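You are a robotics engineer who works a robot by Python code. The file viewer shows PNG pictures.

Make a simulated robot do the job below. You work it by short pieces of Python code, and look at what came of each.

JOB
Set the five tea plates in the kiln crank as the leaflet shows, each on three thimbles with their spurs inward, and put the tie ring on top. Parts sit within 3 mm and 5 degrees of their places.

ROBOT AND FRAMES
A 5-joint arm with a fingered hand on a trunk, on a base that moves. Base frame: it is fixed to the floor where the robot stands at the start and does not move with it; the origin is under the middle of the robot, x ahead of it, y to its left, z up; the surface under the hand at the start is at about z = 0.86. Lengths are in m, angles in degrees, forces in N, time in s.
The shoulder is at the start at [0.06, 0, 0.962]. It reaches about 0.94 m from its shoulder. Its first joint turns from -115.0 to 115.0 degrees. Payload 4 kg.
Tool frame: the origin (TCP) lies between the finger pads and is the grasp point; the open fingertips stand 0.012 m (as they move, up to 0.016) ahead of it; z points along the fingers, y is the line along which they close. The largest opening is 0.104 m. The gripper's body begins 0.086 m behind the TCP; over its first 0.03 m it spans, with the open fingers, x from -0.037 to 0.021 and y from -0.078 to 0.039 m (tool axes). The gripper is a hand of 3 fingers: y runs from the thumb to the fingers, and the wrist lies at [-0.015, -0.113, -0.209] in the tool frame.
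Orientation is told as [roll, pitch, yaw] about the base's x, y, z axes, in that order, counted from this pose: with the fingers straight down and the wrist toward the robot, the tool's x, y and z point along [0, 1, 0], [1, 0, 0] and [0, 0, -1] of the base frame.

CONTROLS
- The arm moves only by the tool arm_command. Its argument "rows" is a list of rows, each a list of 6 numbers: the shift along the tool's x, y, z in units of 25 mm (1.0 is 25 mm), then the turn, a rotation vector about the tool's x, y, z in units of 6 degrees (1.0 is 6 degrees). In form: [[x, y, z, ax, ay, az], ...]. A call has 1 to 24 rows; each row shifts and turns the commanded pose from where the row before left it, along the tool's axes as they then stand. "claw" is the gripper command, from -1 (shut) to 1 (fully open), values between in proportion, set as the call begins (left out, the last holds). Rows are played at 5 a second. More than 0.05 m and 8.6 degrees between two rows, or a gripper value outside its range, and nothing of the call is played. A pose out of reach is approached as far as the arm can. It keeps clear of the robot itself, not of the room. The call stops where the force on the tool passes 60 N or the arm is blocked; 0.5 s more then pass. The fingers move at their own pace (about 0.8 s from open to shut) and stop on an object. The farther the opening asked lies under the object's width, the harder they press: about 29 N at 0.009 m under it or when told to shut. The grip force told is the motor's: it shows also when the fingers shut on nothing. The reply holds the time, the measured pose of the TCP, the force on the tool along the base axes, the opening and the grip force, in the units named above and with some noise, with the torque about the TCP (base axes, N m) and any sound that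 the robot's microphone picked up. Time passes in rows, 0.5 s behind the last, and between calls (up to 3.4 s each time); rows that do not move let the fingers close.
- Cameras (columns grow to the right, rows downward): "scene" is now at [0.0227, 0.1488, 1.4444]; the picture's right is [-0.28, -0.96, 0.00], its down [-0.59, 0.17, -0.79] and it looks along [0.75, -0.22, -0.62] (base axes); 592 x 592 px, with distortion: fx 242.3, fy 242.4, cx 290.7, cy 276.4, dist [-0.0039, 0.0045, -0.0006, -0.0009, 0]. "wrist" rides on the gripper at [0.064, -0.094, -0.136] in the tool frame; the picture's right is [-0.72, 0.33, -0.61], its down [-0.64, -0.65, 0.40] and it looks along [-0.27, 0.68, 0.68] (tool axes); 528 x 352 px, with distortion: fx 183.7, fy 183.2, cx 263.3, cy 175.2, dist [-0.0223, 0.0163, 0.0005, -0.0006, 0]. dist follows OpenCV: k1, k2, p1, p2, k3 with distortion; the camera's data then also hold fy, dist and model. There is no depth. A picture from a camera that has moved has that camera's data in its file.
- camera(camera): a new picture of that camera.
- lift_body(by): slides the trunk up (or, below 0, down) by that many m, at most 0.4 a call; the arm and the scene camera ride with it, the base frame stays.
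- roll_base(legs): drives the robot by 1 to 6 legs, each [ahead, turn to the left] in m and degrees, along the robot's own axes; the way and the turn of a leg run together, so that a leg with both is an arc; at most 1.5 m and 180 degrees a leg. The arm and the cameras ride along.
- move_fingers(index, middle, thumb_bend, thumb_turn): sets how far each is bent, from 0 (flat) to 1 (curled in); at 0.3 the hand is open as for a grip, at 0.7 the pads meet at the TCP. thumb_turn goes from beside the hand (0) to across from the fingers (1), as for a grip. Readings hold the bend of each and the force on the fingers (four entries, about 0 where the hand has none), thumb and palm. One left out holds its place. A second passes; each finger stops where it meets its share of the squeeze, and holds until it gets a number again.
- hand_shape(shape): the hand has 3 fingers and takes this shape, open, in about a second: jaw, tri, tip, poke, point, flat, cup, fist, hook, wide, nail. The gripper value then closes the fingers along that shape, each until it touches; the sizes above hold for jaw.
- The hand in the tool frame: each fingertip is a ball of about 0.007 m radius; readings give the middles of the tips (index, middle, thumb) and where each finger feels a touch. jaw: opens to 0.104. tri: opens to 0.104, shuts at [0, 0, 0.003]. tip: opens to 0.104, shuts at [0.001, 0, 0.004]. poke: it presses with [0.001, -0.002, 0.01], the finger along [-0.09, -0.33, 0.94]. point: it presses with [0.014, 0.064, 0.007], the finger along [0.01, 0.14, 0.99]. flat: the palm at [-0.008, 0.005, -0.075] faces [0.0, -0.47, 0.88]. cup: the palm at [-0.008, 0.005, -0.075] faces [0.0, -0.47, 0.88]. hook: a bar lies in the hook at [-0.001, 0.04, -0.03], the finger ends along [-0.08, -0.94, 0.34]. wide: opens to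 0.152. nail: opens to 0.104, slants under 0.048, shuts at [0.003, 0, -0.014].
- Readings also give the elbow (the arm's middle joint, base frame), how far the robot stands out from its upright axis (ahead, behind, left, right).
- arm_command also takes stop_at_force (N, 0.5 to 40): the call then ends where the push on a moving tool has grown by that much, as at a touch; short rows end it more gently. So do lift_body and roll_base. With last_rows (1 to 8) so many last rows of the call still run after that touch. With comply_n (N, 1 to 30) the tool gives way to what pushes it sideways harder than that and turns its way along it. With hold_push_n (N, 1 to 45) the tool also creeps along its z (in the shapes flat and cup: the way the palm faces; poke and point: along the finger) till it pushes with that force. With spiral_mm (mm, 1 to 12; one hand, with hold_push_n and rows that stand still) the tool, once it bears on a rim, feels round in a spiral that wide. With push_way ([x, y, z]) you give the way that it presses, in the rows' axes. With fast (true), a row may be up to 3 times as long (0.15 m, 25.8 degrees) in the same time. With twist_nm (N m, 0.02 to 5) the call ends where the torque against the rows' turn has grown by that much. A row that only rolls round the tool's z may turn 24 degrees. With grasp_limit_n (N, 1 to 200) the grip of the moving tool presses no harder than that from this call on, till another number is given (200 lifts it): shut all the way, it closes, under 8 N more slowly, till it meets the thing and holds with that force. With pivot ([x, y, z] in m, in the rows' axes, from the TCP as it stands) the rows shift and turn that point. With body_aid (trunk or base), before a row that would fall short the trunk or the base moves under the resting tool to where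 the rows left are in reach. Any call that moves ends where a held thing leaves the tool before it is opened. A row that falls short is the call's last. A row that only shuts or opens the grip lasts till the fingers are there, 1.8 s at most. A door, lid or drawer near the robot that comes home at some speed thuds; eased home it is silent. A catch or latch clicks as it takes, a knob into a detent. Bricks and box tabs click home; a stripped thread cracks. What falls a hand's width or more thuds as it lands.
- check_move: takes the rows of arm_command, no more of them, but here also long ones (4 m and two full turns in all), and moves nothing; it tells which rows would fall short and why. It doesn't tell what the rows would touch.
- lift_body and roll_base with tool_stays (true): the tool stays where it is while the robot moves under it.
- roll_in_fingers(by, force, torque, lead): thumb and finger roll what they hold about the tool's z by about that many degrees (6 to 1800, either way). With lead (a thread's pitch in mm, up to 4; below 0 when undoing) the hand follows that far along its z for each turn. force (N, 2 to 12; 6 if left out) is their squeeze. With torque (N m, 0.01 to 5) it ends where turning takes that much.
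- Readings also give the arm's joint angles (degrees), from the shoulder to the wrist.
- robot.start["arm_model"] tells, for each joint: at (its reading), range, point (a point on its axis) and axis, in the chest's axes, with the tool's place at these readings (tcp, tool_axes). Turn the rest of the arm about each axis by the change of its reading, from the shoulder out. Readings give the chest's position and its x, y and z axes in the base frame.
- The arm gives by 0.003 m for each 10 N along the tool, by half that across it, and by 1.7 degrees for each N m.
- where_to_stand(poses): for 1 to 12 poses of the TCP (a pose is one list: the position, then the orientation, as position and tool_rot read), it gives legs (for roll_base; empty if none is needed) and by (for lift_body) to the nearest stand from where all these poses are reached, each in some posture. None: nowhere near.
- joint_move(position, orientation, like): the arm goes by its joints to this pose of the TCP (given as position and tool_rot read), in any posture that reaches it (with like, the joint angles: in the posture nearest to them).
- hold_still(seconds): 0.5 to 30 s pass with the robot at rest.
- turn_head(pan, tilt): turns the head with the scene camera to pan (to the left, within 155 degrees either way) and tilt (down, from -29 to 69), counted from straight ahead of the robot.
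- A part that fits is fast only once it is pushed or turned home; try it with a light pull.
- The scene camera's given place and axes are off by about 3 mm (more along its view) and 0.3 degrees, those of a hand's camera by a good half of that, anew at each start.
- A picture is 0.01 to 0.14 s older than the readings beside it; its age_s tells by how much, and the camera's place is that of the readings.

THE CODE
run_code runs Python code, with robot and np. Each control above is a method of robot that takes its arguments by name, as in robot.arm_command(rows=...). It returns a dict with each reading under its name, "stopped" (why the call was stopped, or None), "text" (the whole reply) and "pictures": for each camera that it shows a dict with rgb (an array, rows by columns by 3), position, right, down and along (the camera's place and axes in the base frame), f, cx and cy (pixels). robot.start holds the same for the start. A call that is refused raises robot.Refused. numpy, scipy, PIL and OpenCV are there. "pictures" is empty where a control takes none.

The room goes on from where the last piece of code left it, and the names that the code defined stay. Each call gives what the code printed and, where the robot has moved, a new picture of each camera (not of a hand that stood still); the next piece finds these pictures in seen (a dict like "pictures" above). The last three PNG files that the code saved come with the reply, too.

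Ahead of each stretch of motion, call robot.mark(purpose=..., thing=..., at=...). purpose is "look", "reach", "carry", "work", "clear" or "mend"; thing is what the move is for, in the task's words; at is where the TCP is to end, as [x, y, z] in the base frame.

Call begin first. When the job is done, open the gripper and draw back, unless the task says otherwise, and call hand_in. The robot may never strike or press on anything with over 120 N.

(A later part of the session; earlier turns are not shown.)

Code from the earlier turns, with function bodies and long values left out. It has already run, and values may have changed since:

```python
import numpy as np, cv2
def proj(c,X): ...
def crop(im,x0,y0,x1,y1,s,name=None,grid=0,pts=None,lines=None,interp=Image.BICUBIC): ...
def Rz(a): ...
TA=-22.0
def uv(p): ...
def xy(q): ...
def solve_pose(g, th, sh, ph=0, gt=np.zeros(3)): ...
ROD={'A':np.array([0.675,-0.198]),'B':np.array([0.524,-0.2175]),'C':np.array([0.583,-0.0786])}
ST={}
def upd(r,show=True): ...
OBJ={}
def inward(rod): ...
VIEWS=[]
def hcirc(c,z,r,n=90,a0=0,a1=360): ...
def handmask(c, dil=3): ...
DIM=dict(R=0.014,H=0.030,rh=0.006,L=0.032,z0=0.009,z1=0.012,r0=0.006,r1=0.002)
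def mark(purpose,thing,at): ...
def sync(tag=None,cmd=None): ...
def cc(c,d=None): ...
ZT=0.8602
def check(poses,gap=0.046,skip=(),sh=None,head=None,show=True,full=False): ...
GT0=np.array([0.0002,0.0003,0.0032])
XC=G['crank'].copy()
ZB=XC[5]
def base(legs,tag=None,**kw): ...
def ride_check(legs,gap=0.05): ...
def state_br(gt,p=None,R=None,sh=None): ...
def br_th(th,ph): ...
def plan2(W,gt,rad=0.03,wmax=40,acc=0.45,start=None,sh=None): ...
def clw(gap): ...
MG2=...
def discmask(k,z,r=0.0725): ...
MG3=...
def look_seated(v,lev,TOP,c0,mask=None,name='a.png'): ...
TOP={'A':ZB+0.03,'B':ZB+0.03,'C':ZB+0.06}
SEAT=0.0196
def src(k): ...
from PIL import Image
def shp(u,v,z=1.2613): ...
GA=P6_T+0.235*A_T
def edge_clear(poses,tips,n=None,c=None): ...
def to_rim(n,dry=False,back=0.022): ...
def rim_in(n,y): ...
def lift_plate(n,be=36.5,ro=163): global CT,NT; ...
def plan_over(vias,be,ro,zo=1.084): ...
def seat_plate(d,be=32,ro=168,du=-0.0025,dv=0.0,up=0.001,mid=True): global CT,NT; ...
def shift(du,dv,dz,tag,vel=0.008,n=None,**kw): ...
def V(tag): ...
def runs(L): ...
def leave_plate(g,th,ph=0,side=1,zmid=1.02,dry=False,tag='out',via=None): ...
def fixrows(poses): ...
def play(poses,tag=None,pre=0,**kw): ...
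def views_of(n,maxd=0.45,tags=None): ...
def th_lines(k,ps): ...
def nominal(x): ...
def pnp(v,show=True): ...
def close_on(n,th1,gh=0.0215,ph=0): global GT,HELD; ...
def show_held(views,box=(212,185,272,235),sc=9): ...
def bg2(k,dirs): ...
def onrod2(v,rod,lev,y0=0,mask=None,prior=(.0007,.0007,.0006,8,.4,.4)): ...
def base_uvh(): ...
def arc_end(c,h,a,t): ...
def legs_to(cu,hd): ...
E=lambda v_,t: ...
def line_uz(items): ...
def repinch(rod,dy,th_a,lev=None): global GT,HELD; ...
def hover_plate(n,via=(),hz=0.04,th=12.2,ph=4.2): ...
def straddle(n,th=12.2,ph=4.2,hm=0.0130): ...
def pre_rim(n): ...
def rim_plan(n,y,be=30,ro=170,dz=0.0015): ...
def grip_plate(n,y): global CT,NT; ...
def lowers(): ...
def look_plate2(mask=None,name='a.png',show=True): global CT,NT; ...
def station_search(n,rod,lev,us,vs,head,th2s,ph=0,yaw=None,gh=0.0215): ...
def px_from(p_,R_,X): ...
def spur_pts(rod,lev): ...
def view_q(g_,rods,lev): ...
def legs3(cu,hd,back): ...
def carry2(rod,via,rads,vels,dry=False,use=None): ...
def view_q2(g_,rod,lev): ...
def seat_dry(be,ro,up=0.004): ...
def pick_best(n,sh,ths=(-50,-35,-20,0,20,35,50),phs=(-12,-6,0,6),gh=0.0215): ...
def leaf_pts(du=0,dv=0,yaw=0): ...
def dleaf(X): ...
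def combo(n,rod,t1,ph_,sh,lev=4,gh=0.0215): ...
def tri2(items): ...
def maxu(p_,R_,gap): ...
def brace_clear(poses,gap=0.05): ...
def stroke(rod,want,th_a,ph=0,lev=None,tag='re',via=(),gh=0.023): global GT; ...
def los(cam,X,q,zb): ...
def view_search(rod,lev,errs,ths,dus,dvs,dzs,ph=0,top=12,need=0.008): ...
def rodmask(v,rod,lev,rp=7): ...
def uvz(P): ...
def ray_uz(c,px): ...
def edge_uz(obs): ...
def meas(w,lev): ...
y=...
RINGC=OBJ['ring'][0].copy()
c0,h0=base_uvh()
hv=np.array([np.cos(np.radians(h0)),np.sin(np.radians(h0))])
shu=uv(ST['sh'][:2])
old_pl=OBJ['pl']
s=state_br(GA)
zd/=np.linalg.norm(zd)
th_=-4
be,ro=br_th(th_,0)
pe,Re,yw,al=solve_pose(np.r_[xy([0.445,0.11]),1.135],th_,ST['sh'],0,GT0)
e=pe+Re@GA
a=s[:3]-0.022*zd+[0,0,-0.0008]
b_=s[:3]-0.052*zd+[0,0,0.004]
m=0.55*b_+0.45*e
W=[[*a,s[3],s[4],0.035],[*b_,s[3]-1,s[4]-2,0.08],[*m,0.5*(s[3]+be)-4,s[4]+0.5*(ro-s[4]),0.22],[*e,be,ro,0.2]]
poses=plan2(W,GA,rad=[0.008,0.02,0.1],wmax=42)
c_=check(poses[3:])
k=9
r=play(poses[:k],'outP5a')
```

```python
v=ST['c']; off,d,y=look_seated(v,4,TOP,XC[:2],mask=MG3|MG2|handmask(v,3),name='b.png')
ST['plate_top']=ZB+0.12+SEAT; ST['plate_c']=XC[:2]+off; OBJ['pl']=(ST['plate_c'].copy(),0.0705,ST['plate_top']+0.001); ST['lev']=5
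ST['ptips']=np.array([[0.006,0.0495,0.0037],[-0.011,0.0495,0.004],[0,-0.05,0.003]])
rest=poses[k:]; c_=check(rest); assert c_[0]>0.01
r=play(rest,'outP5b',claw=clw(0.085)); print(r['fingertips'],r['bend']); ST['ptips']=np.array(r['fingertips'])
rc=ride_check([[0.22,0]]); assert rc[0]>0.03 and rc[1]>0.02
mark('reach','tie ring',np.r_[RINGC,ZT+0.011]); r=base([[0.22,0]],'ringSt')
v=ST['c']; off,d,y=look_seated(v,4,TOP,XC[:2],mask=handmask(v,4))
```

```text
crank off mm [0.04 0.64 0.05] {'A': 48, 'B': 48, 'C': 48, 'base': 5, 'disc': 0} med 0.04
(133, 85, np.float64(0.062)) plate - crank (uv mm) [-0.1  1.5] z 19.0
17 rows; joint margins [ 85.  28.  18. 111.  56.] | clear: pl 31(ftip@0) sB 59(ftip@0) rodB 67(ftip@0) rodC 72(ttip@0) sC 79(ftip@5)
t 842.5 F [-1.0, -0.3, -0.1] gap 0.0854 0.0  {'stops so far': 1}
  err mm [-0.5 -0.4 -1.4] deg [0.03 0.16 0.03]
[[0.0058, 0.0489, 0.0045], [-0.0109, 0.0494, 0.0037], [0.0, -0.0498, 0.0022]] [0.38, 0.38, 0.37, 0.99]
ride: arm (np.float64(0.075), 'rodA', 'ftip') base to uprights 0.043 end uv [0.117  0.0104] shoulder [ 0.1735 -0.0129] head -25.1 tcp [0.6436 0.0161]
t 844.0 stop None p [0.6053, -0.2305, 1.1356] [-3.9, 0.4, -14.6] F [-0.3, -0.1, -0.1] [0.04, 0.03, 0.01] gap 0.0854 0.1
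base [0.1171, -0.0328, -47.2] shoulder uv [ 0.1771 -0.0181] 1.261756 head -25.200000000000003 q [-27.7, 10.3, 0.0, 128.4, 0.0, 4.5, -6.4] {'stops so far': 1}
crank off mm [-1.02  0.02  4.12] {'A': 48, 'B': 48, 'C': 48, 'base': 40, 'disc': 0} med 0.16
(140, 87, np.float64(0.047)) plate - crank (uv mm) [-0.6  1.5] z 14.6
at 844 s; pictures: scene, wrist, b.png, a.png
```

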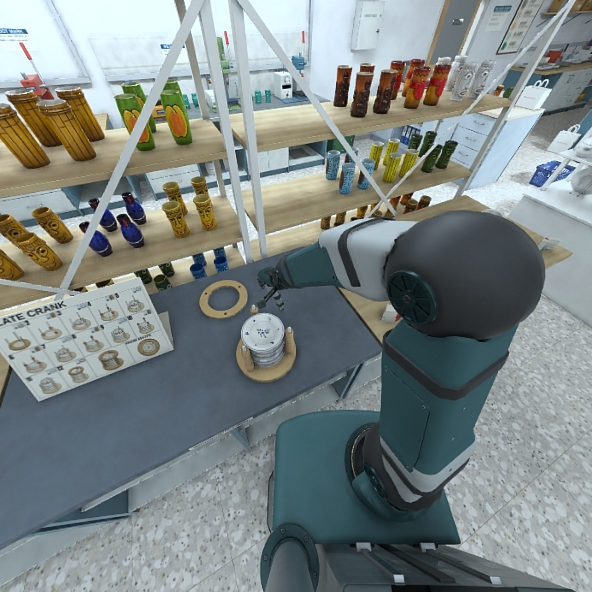

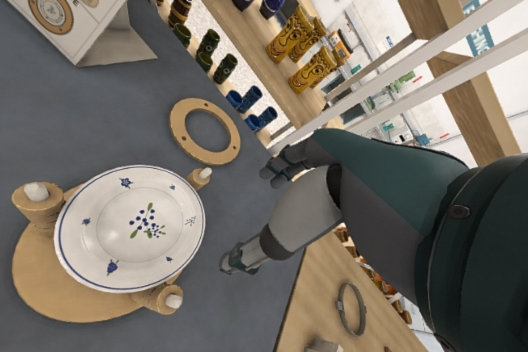

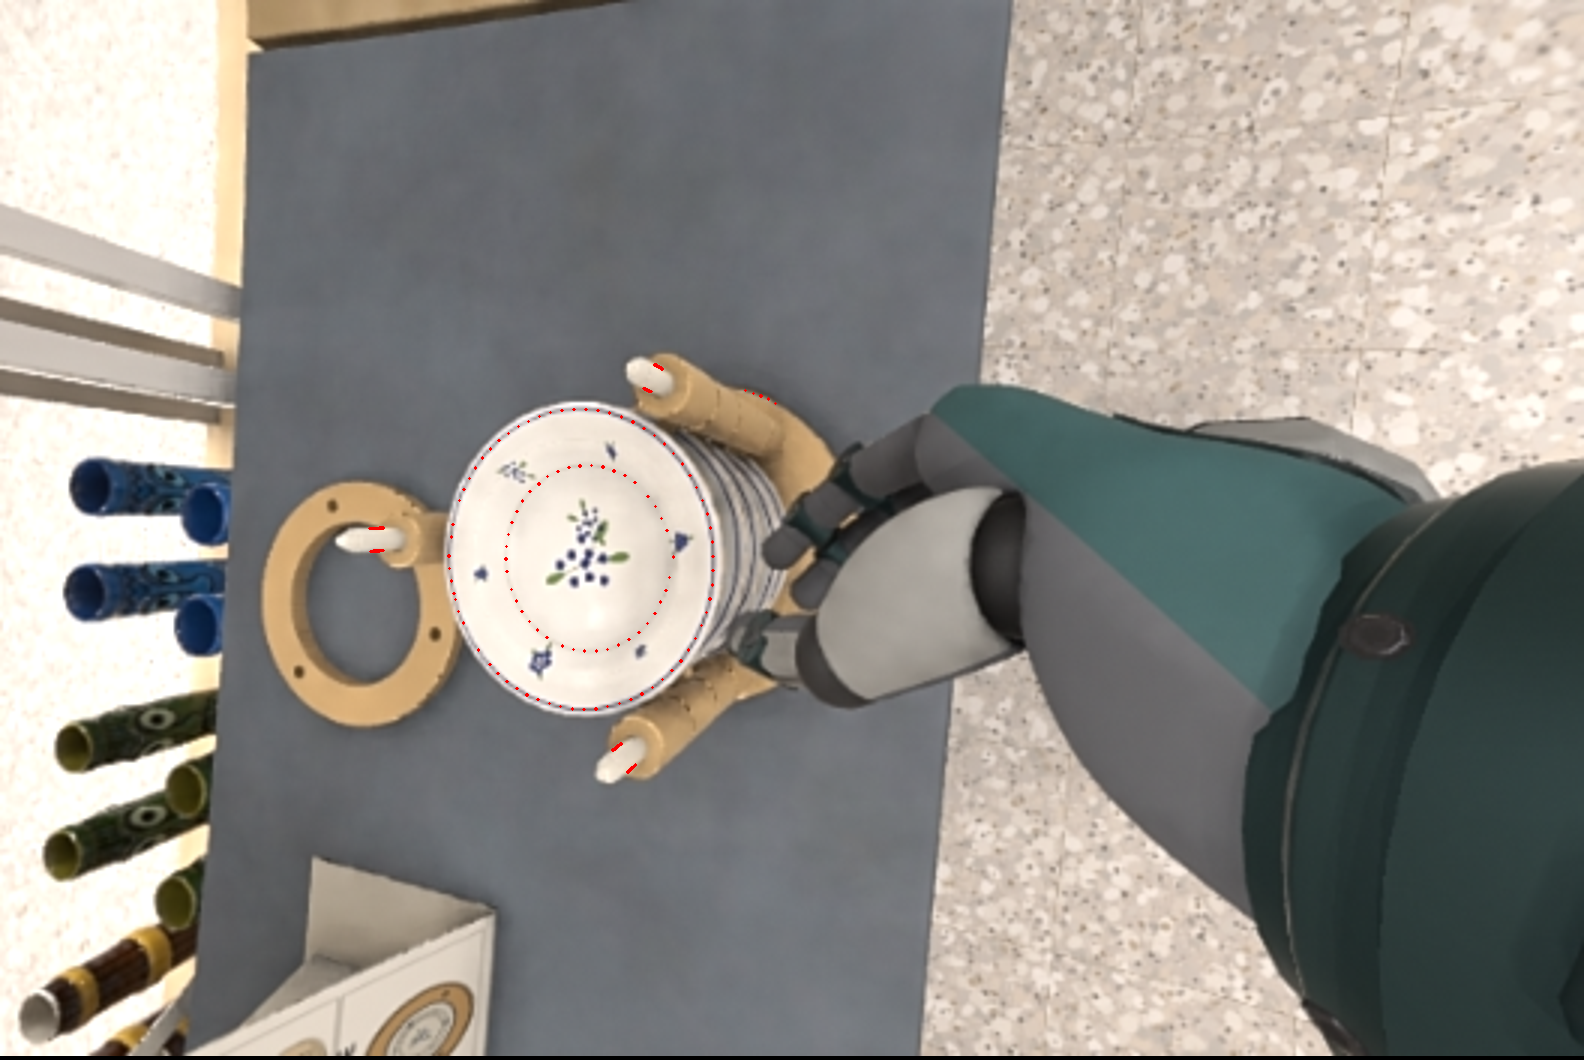

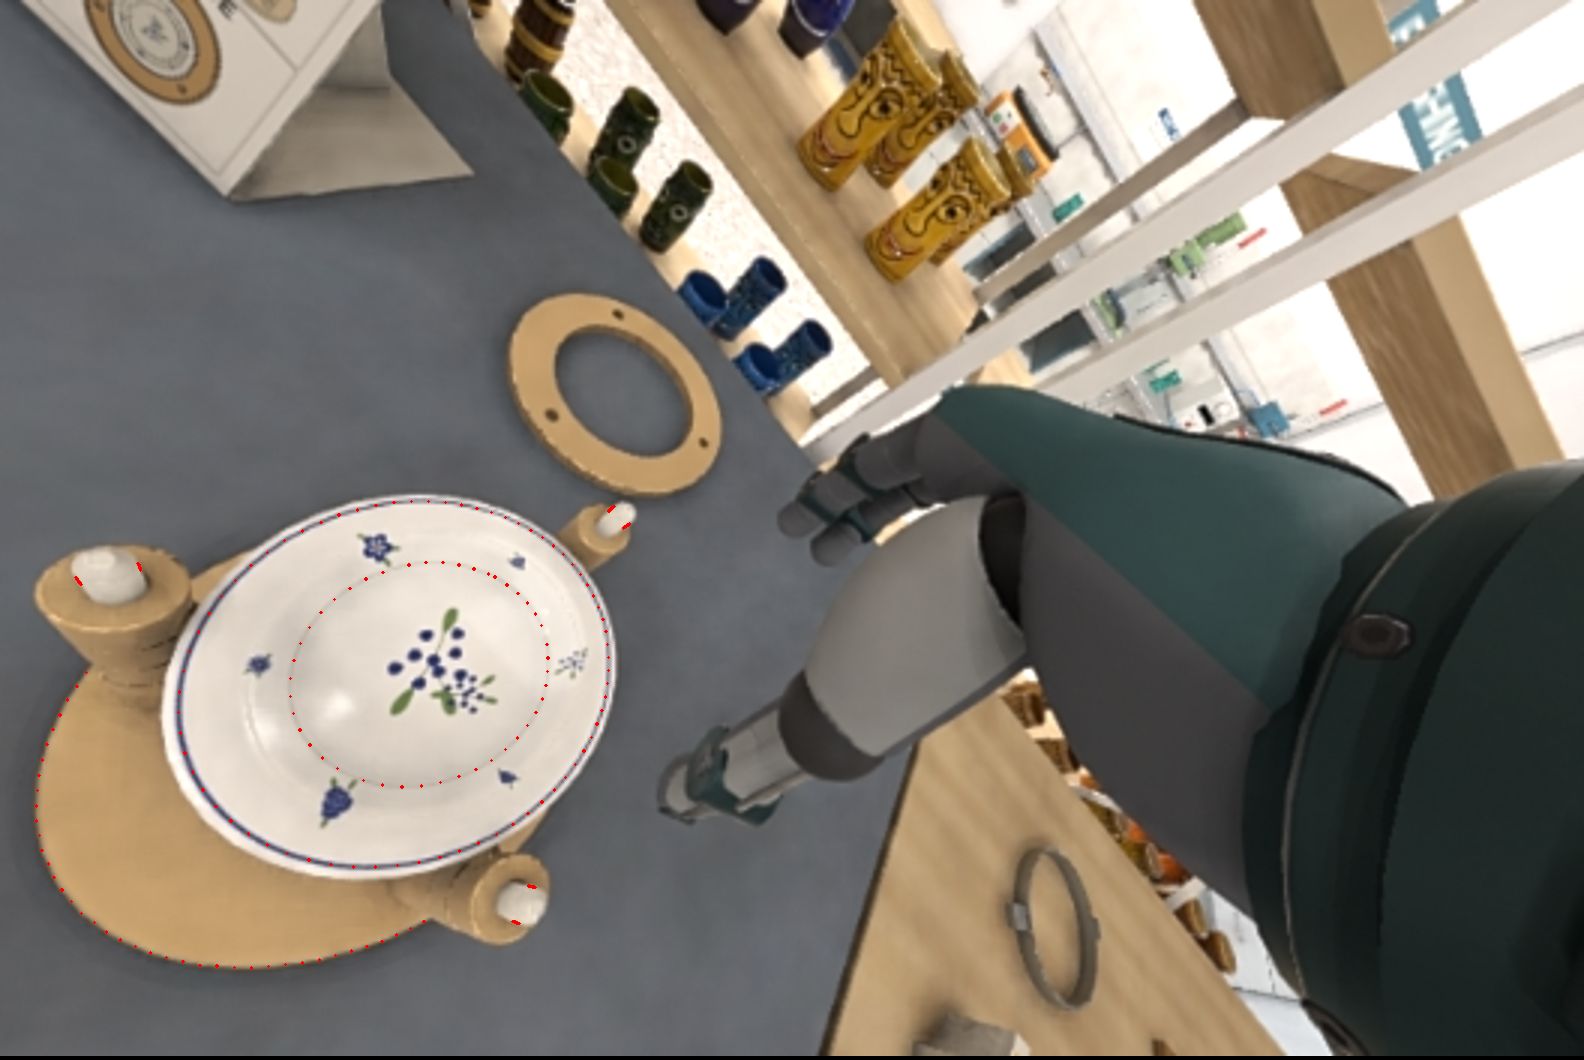

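```python
ims=[]
for tag in ('ringSt','outP5a','relP5'):
    v=V(tag); v['use']=['ring']; v['mask']=handmask(v,4); pnp(v); row=[]
    pm=discmask(cc(v),np.r_[ST['plate_c'],ST['plate_top'],0,0],r=0.0712)
    for rod in 'ABC':
        try:
            zf,pt=onrod2(v,rod,4,y0=0,mask=rodmask(v,rod,4,6)|pm,prior=(.0007,.0007,.0006,15,.05,.05))
        except Exception as e: print(tag,rod,e); zf=np.r_[ROD[rod],ZB+0.12,inward(rod)]
        a=np.radians(inward(rod)); c_=proj(v,np.array([[*(ROD[rod]+0.010*np.array([np.cos(a),np.sin(a)])),ZB+0.14]]))[0]; x0,y0=int(c_[0])-20,int(c_[1])-20
        pts=proj(v,np.array([[*(zf[:2]+r_*np.array([np.cos(a),np.sin(a)])),ZB+0.12+0.0165] for r_ in (0.0125,0.015,0.0175,0.02)]))
        row.append(np.array(crop(np.clip(v['rgb']*1.15,0,255),x0,y0,x0+40,y0+40,11,pts=pts))[:440,:440])
    ims.append(np.hstack(row))
Image.fromarray(np.vstack(ims)).save('a.png')
```

```text
pnp [ 0.7 -0.2 -0.4 -0.9 -3.   1.4] [(281, 0.27)]
ringSt A off [-1.2  1. ] dz -1.3 yaw err 5.2 +- 9.5 [ 0. -0.] 2.8
ringSt B off [0.5 1.1] dz 0.8 yaw err 22.0 +- 0.7 [0. 0.] 2.8
ringSt C off [-0.5 -0.8] dz 0.5 yaw err -38.8 +- 0.7 [0. 0.] 3.0
pnp [-0.2 -0.5 -0.2  0.4  0.2  0.1] [(181, 0.26)]
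outP5a A off [ 0.2 -0.1] dz 0.0 yaw err 1.9 +- 13.8 [ 0. -0.] 4.0
outP5a B off [-0.3  0.5] dz -0.2 yaw err 0.8 +- 2.0 [-0.  0.] 3.3
outP5a C off [-1.4 -0.5] dz -0.2 yaw err 11.9 +- 5.9 [0. 0.] 3.2
pnp [-0.9 -0.1 -1.   1.8  1.9  1.3] [(157, 0.42)]
relP5 A off [-0.7  1.1] dz -0.6 yaw err -1.2 +- 12.8 [-0. -0.] 4.0
relP5 B off [-0.1  0.2] dz 0.1 yaw err 3.0 +- 1.6 [-0.  0.] 3.8
relP5 C off [-0.8 -0.5] dz -0.5 yaw err -43.6 +- 1.1 [-0. -0.] 3.0
at 844 s; pictures: a.png
```

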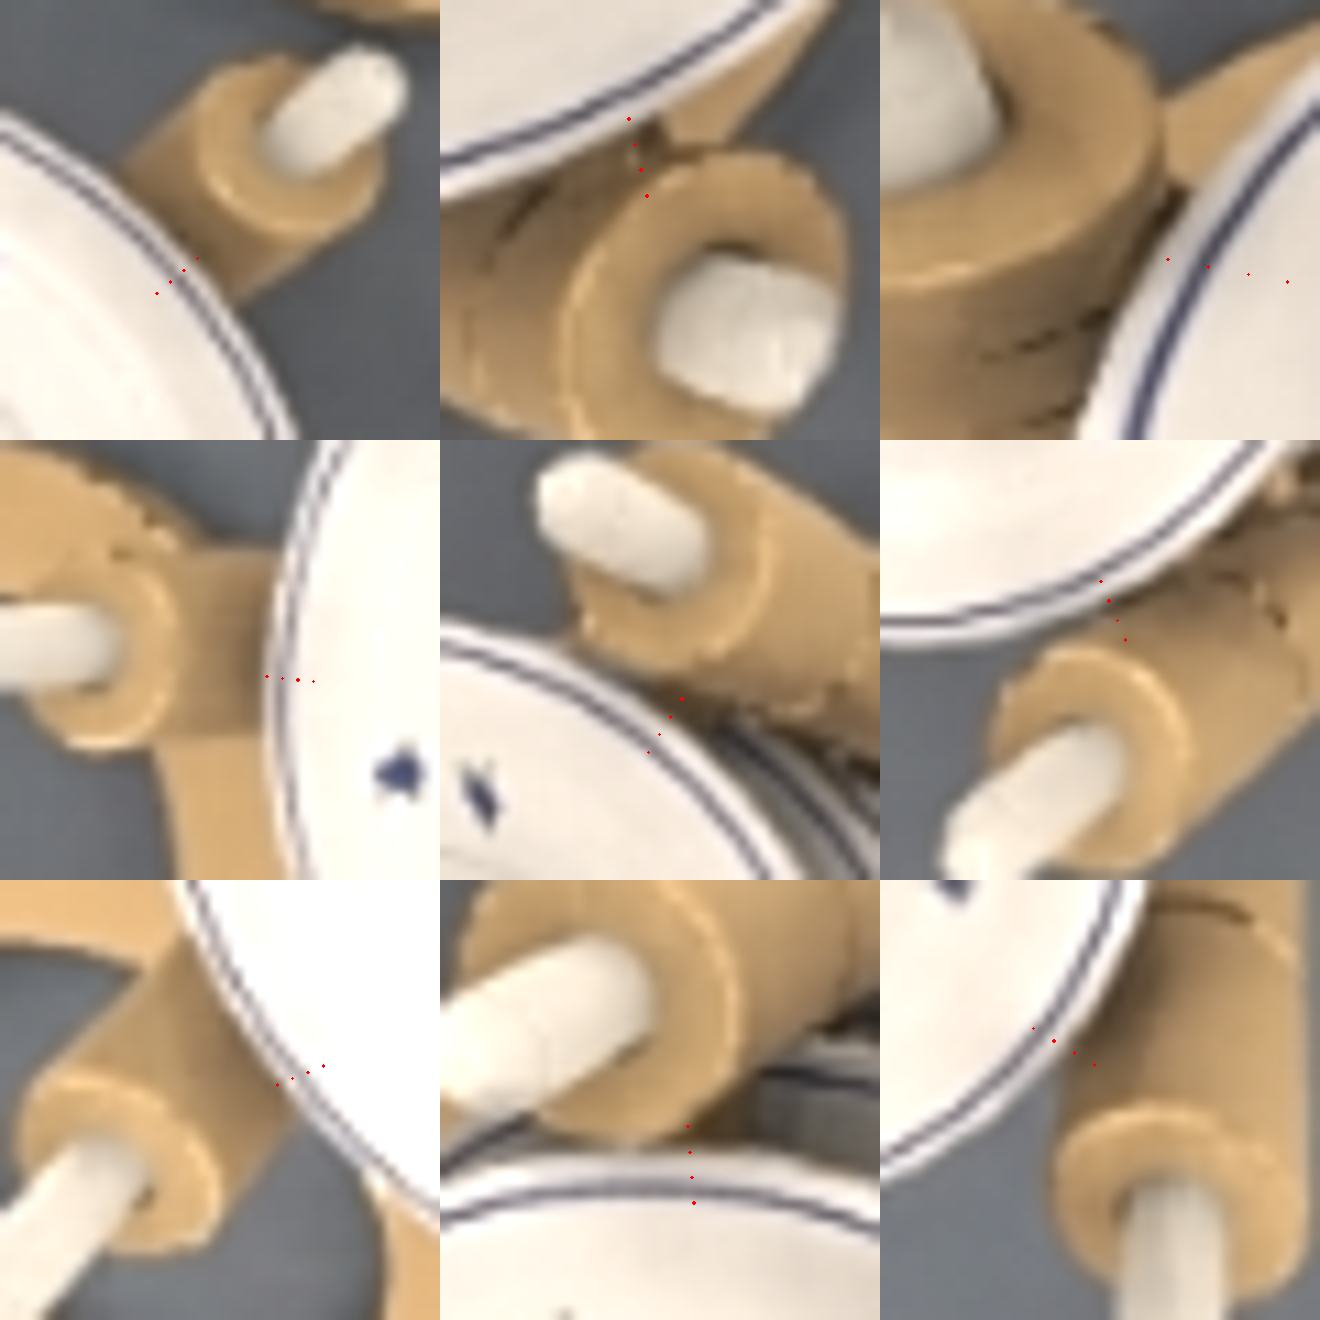

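```python
def plate_in(P_,nl):
    r_=np.hypot(P_[...,0]-XC[0],P_[...,1]-XC[1]); ins=np.zeros(r_.shape,bool)
    und=np.interp(r_,[0,0.037,0.040,0.048,0.058,0.0703],[-0.0159,-0.0159,-0.012,-0.0055,-0.0028,-0.0016])
    for l in range(nl):
        z=P_[...,2]-(ZB+0.03*l+SEAT); ins|=(r_<0.0703)&(z<0.0006)&(z>und)
    return ins
def col_in(P_,nl):
    ins=np.zeros(P_.shape[:-1],bool)
    for q in ROD.values(): ins|=(np.hypot(P_[...,0]-q[0],P_[...,1]-q[1])<0.0125)&(P_[...,2]<ZB+0.03*nl)
    return ins|((np.hypot(P_[...,0]-XC[0],P_[...,1]-XC[1])<0.1075)&(P_[...,2]<ZB))
def spur_edge(rod,lev,e=0):
    D_=DIM; t=np.linspace(0.15,1,7)[:,None]; E_=[]
    for sg in (1,-1): E_.append(np.array([0.0115,sg*D_['w0'],D_['z0']])*(1-t)+t*np.array([D_['L'],sg*D_['w1'],D_['z1']]))
    for sg in (1,-1): E_.append(np.array([D_['L'],sg*D_['w1'],D_['z1']])*(1-t)+t*np.array([D_['L'],0,D_['t1']-0.001]))
    return np.array(E_)@Rz(inward(rod)+e).T+np.r_[ROD[rod],ZB+0.03*lev]
def screen(v,rod,lev,nl,hm):
    k=cc(v); cam=np.array(k['position']); E0=spur_edge(rod,lev); X=E0.reshape(-1,3); dd=cam-X; dist_=np.linalg.norm(dd,axis=1); dd/=dist_[:,None]
    if (dd@np.array(k['along'])).max()>-0.4: return 0
    t=np.arange(0.001,0.17,0.001); P_=X[:,None]+t[None,:,None]*dd[:,None]; vis_=~(plate_in(P_,nl)|col_in(P_,nl)).any(1)
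    if vis_.sum()<2: return 0
    p0=proj(k,X); ok=(p0[:,0]>3)&(p0[:,0]<524)&(p0[:,1]>3)&(p0[:,1]<348); vis_&=ok
    if vis_.sum()<2: return 0
    hm=hm(); vis_[vis_]&=~hm[p0[vis_,1].round().astype(int),p0[vis_,0].round().astype(int)]
    dp=(proj(k,spur_edge(rod,lev,1).reshape(-1,3))-p0).reshape(4,7,2); p0=p0.reshape(4,7,2); tg_=np.gradient(p0,axis=1); ln=np.linalg.norm(tg_,axis=2); nn=np.stack([-tg_[...,1],tg_[...,0]],-1)/ln[...,None]
    return float(np.sqrt((((dp*nn).sum(2)**2*ln).reshape(-1)*vis_).sum()))
CAND={}
for i,v in enumerate(VIEWS):
    if v['rgb'].shape[1]!=528 or not v.get('lev'): continue
    nl=v['lev']; cache={}
    def hm(v=v,cache=cache):
        if 'm' not in cache: cache['m']=handmask(v,2)
        return cache['m']
    for lev in range(nl):
        for rod in 'ABC':
            s_=screen(v,rod,lev,nl,hm)
            if s_>0.15: CAND.setdefault((lev,rod),[]).append((round(s_,2),i,v.get('tag'),nl))
for k_ in sorted(CAND): CAND[k_].sort(reverse=True); print(k_,len(CAND[k_]),CAND[k_][:7])
```

```text
(0, 'A') 9 [(0.46, 265, 'relA4', 4), (0.45, 264, 'seatA', 4), (0.44, 263, 'pivA', 4), (0.37, 269, 'turnA', 4), (0.34, 204, 'regripA3', 3), (0.29, 268, 'regripA', 4), (0.25, 153, 'outA2b', 2)]
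(0, 'B') 68 [(1.22, 309, 'edgeP5b', 4), (1.17, 310, 'freeP5', 4), (0.74, 312, 'thP5', 4), (0.74, 311, 'preP5', 4), (0.73, 50, 'P4open', 1), (0.7, 63, 'P4lat3', 1), (0.69, 314, 'gP5', 4)]
(0, 'C') 32 [(4.44, 68, 'nudge1', 1), (3.97, 69, 'nudge2', 1), (1.22, 105, 'gP3', 1), (1.2, 104, 'rimP3', 1), (1.13, 132, 'seatB', 2), (1.12, 133, 'relB2', 2), (1.1, 131, 'pivB', 2)]
(1, 'A') 10 [(0.5, 264, 'seatA', 4), (0.48, 263, 'pivA', 4), (0.36, 265, 'relA4', 4), (0.35, 269, 'turnA', 4), (0.28, 153, 'outA2b', 2), (0.24, 204, 'regripA3', 3), (0.24, 148, 'outA2', 2)]
(1, 'B') 35 [(1.83, 309, 'edgeP5b', 4), (1.37, 310, 'freeP5', 4), (0.68, 315, 'upP5', 4), (0.58, 177, 'pivB', 3), (0.54, 192, 'turnB', 3), (0.51, 170, 'p3low', 2), (0.51, 169, 'ctrP2', 2)]
(1, 'C') 21 [(1.34, 179, 'relB3', 3), (1.34, 178, 'seatB', 3), (1.16, 132, 'seatB', 2), (1.16, 131, 'pivB', 2), (1.14, 133, 'relB2', 2), (0.92, 254, 'overB', 4), (0.9, 255, 'ctrB4', 4)]
(2, 'A') 2 [(0.54, 263, 'pivA', 4), (0.39, 264, 'seatA', 4)]
(2, 'B') 25 [(2.1, 310, 'freeP5', 4), (0.61, 192, 'turnB', 3), (0.6, 193, 'relB3', 3), (0.54, 190, 'reB', 3), (0.47, 240, 'ctrP1d', 3), (0.47, 239, 'ctrP1c', 3), (0.47, 191, 'regripB', 3)]
(2, 'C') 23 [(1.3, 177, 'pivB', 3), (1.23, 179, 'relB3', 3), (1.23, 178, 'seatB', 3), (1.1, 254, 'overB', 4), (1.08, 255, 'ctrB4', 4), (0.71, 180, 'exB3', 3), (0.65, 217, 'exA3c', 3)]
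(3, 'A') 3 [(0.33, 262, 'overA', 4), (0.32, 271, 'exA4b', 4), (0.31, 266, 'exA4', 4)]
(3, 'B') 6 [(0.53, 321, 'relP5', 4), (0.53, 319, 'ctrP5a', 4), (0.53, 318, 'seatP', 4), (0.52, 320, 'easeP5', 4), (0.4, 322, 'outP5a', 4), (0.33, 317, 'lowP5', 4)]
(3, 'C') 10 [(1.36, 254, 'overB', 4), (1.32, 255, 'ctrB4', 4), (0.72, 266, 'exA4', 4), (0.71, 271, 'exA4b', 4), (0.49, 290, 'regripC4c', 4), (0.49, 289, 'reC4c', 4), (0.24, 322, 'outP5a', 4)]
(4, 'B') 1 [(0.48, 324, 'ringSt', 5)]
(4, 'C') 2 [(0.63, 324, 'ringSt', 5), (0.35, 323, 'outP5b', 5)]
at 844 s; pictures: none, as the robot has not moved
```

```python
from PIL import ImageDraw
def spur_crop(v,rod,lev,half=14,S=13,es=(-8,0,8),gain=1.5,off=np.zeros(3),label=''):
    k=cc(v); E0=spur_edge(rod,lev)+off; c_=proj(k,E0.reshape(-1,3)).mean(0); x0,y0=int(round(c_[0]))-half,int(round(c_[1]))-half
    im=Image.fromarray(np.clip(v['rgb'].astype(float)*gain,0,255).astype(np.uint8)).crop((x0,y0,x0+2*half,y0+2*half)).resize((2*half*S,2*half*S),Image.BICUBIC); im2=im.copy(); dr=ImageDraw.Draw(im2)
    tf=lambda p:[((a-x0+0.5)*S,(b__-y0+0.5)*S) for a,b__ in p]
    for e,col in zip(es,((0,120,255),(0,255,0),(255,0,0))):
        for ed in spur_edge(rod,lev,e)+off: dr.line(tf(proj(k,ed)),fill=col,width=1)
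    for dz in (0,0.03): dr.line(tf(proj(k,hcirc(ROD[rod]+off[:2],ZB+0.03*lev+dz+off[2],DIM['R'],40,0,369)[0])),fill=(255,255,0))
    ImageDraw.Draw(im).text((3,3),f"{rod}{lev} {v.get('tag')} {label}",fill=(255,255,0))
    return np.hstack([np.array(im),np.array(im2)])
def sheet(items,name,**kw):
    ims=[spur_crop(VIEWS[i],rod,lev,**kw) for lev,rod,i in items]
    if len(ims)%2: ims.append(ims[0]*0)
    Image.fromarray(np.vstack([np.hstack(ims[j:j+2]) for j in range(0,len(ims),2)])).save(name)
sheet([(0,'B',309),(0,'B',310),(1,'B',309),(1,'B',310),(2,'B',310),(2,'B',192),(3,'B',321),(3,'B',322)],'a.png')
sheet([(0,'C',132),(0,'C',105),(1,'C',179),(1,'C',254),(2,'C',179),(2,'C',254),(3,'C',254),(3,'C',271)],'b.png')
sheet([(0,'A',265),(0,'A',204),(1,'A',264),(1,'A',269),(2,'A',263),(2,'A',264),(3,'A',262),(3,'A',271)],'c.png')
```

```text
at 844 s; pictures: a.png, b.png, c.png
```

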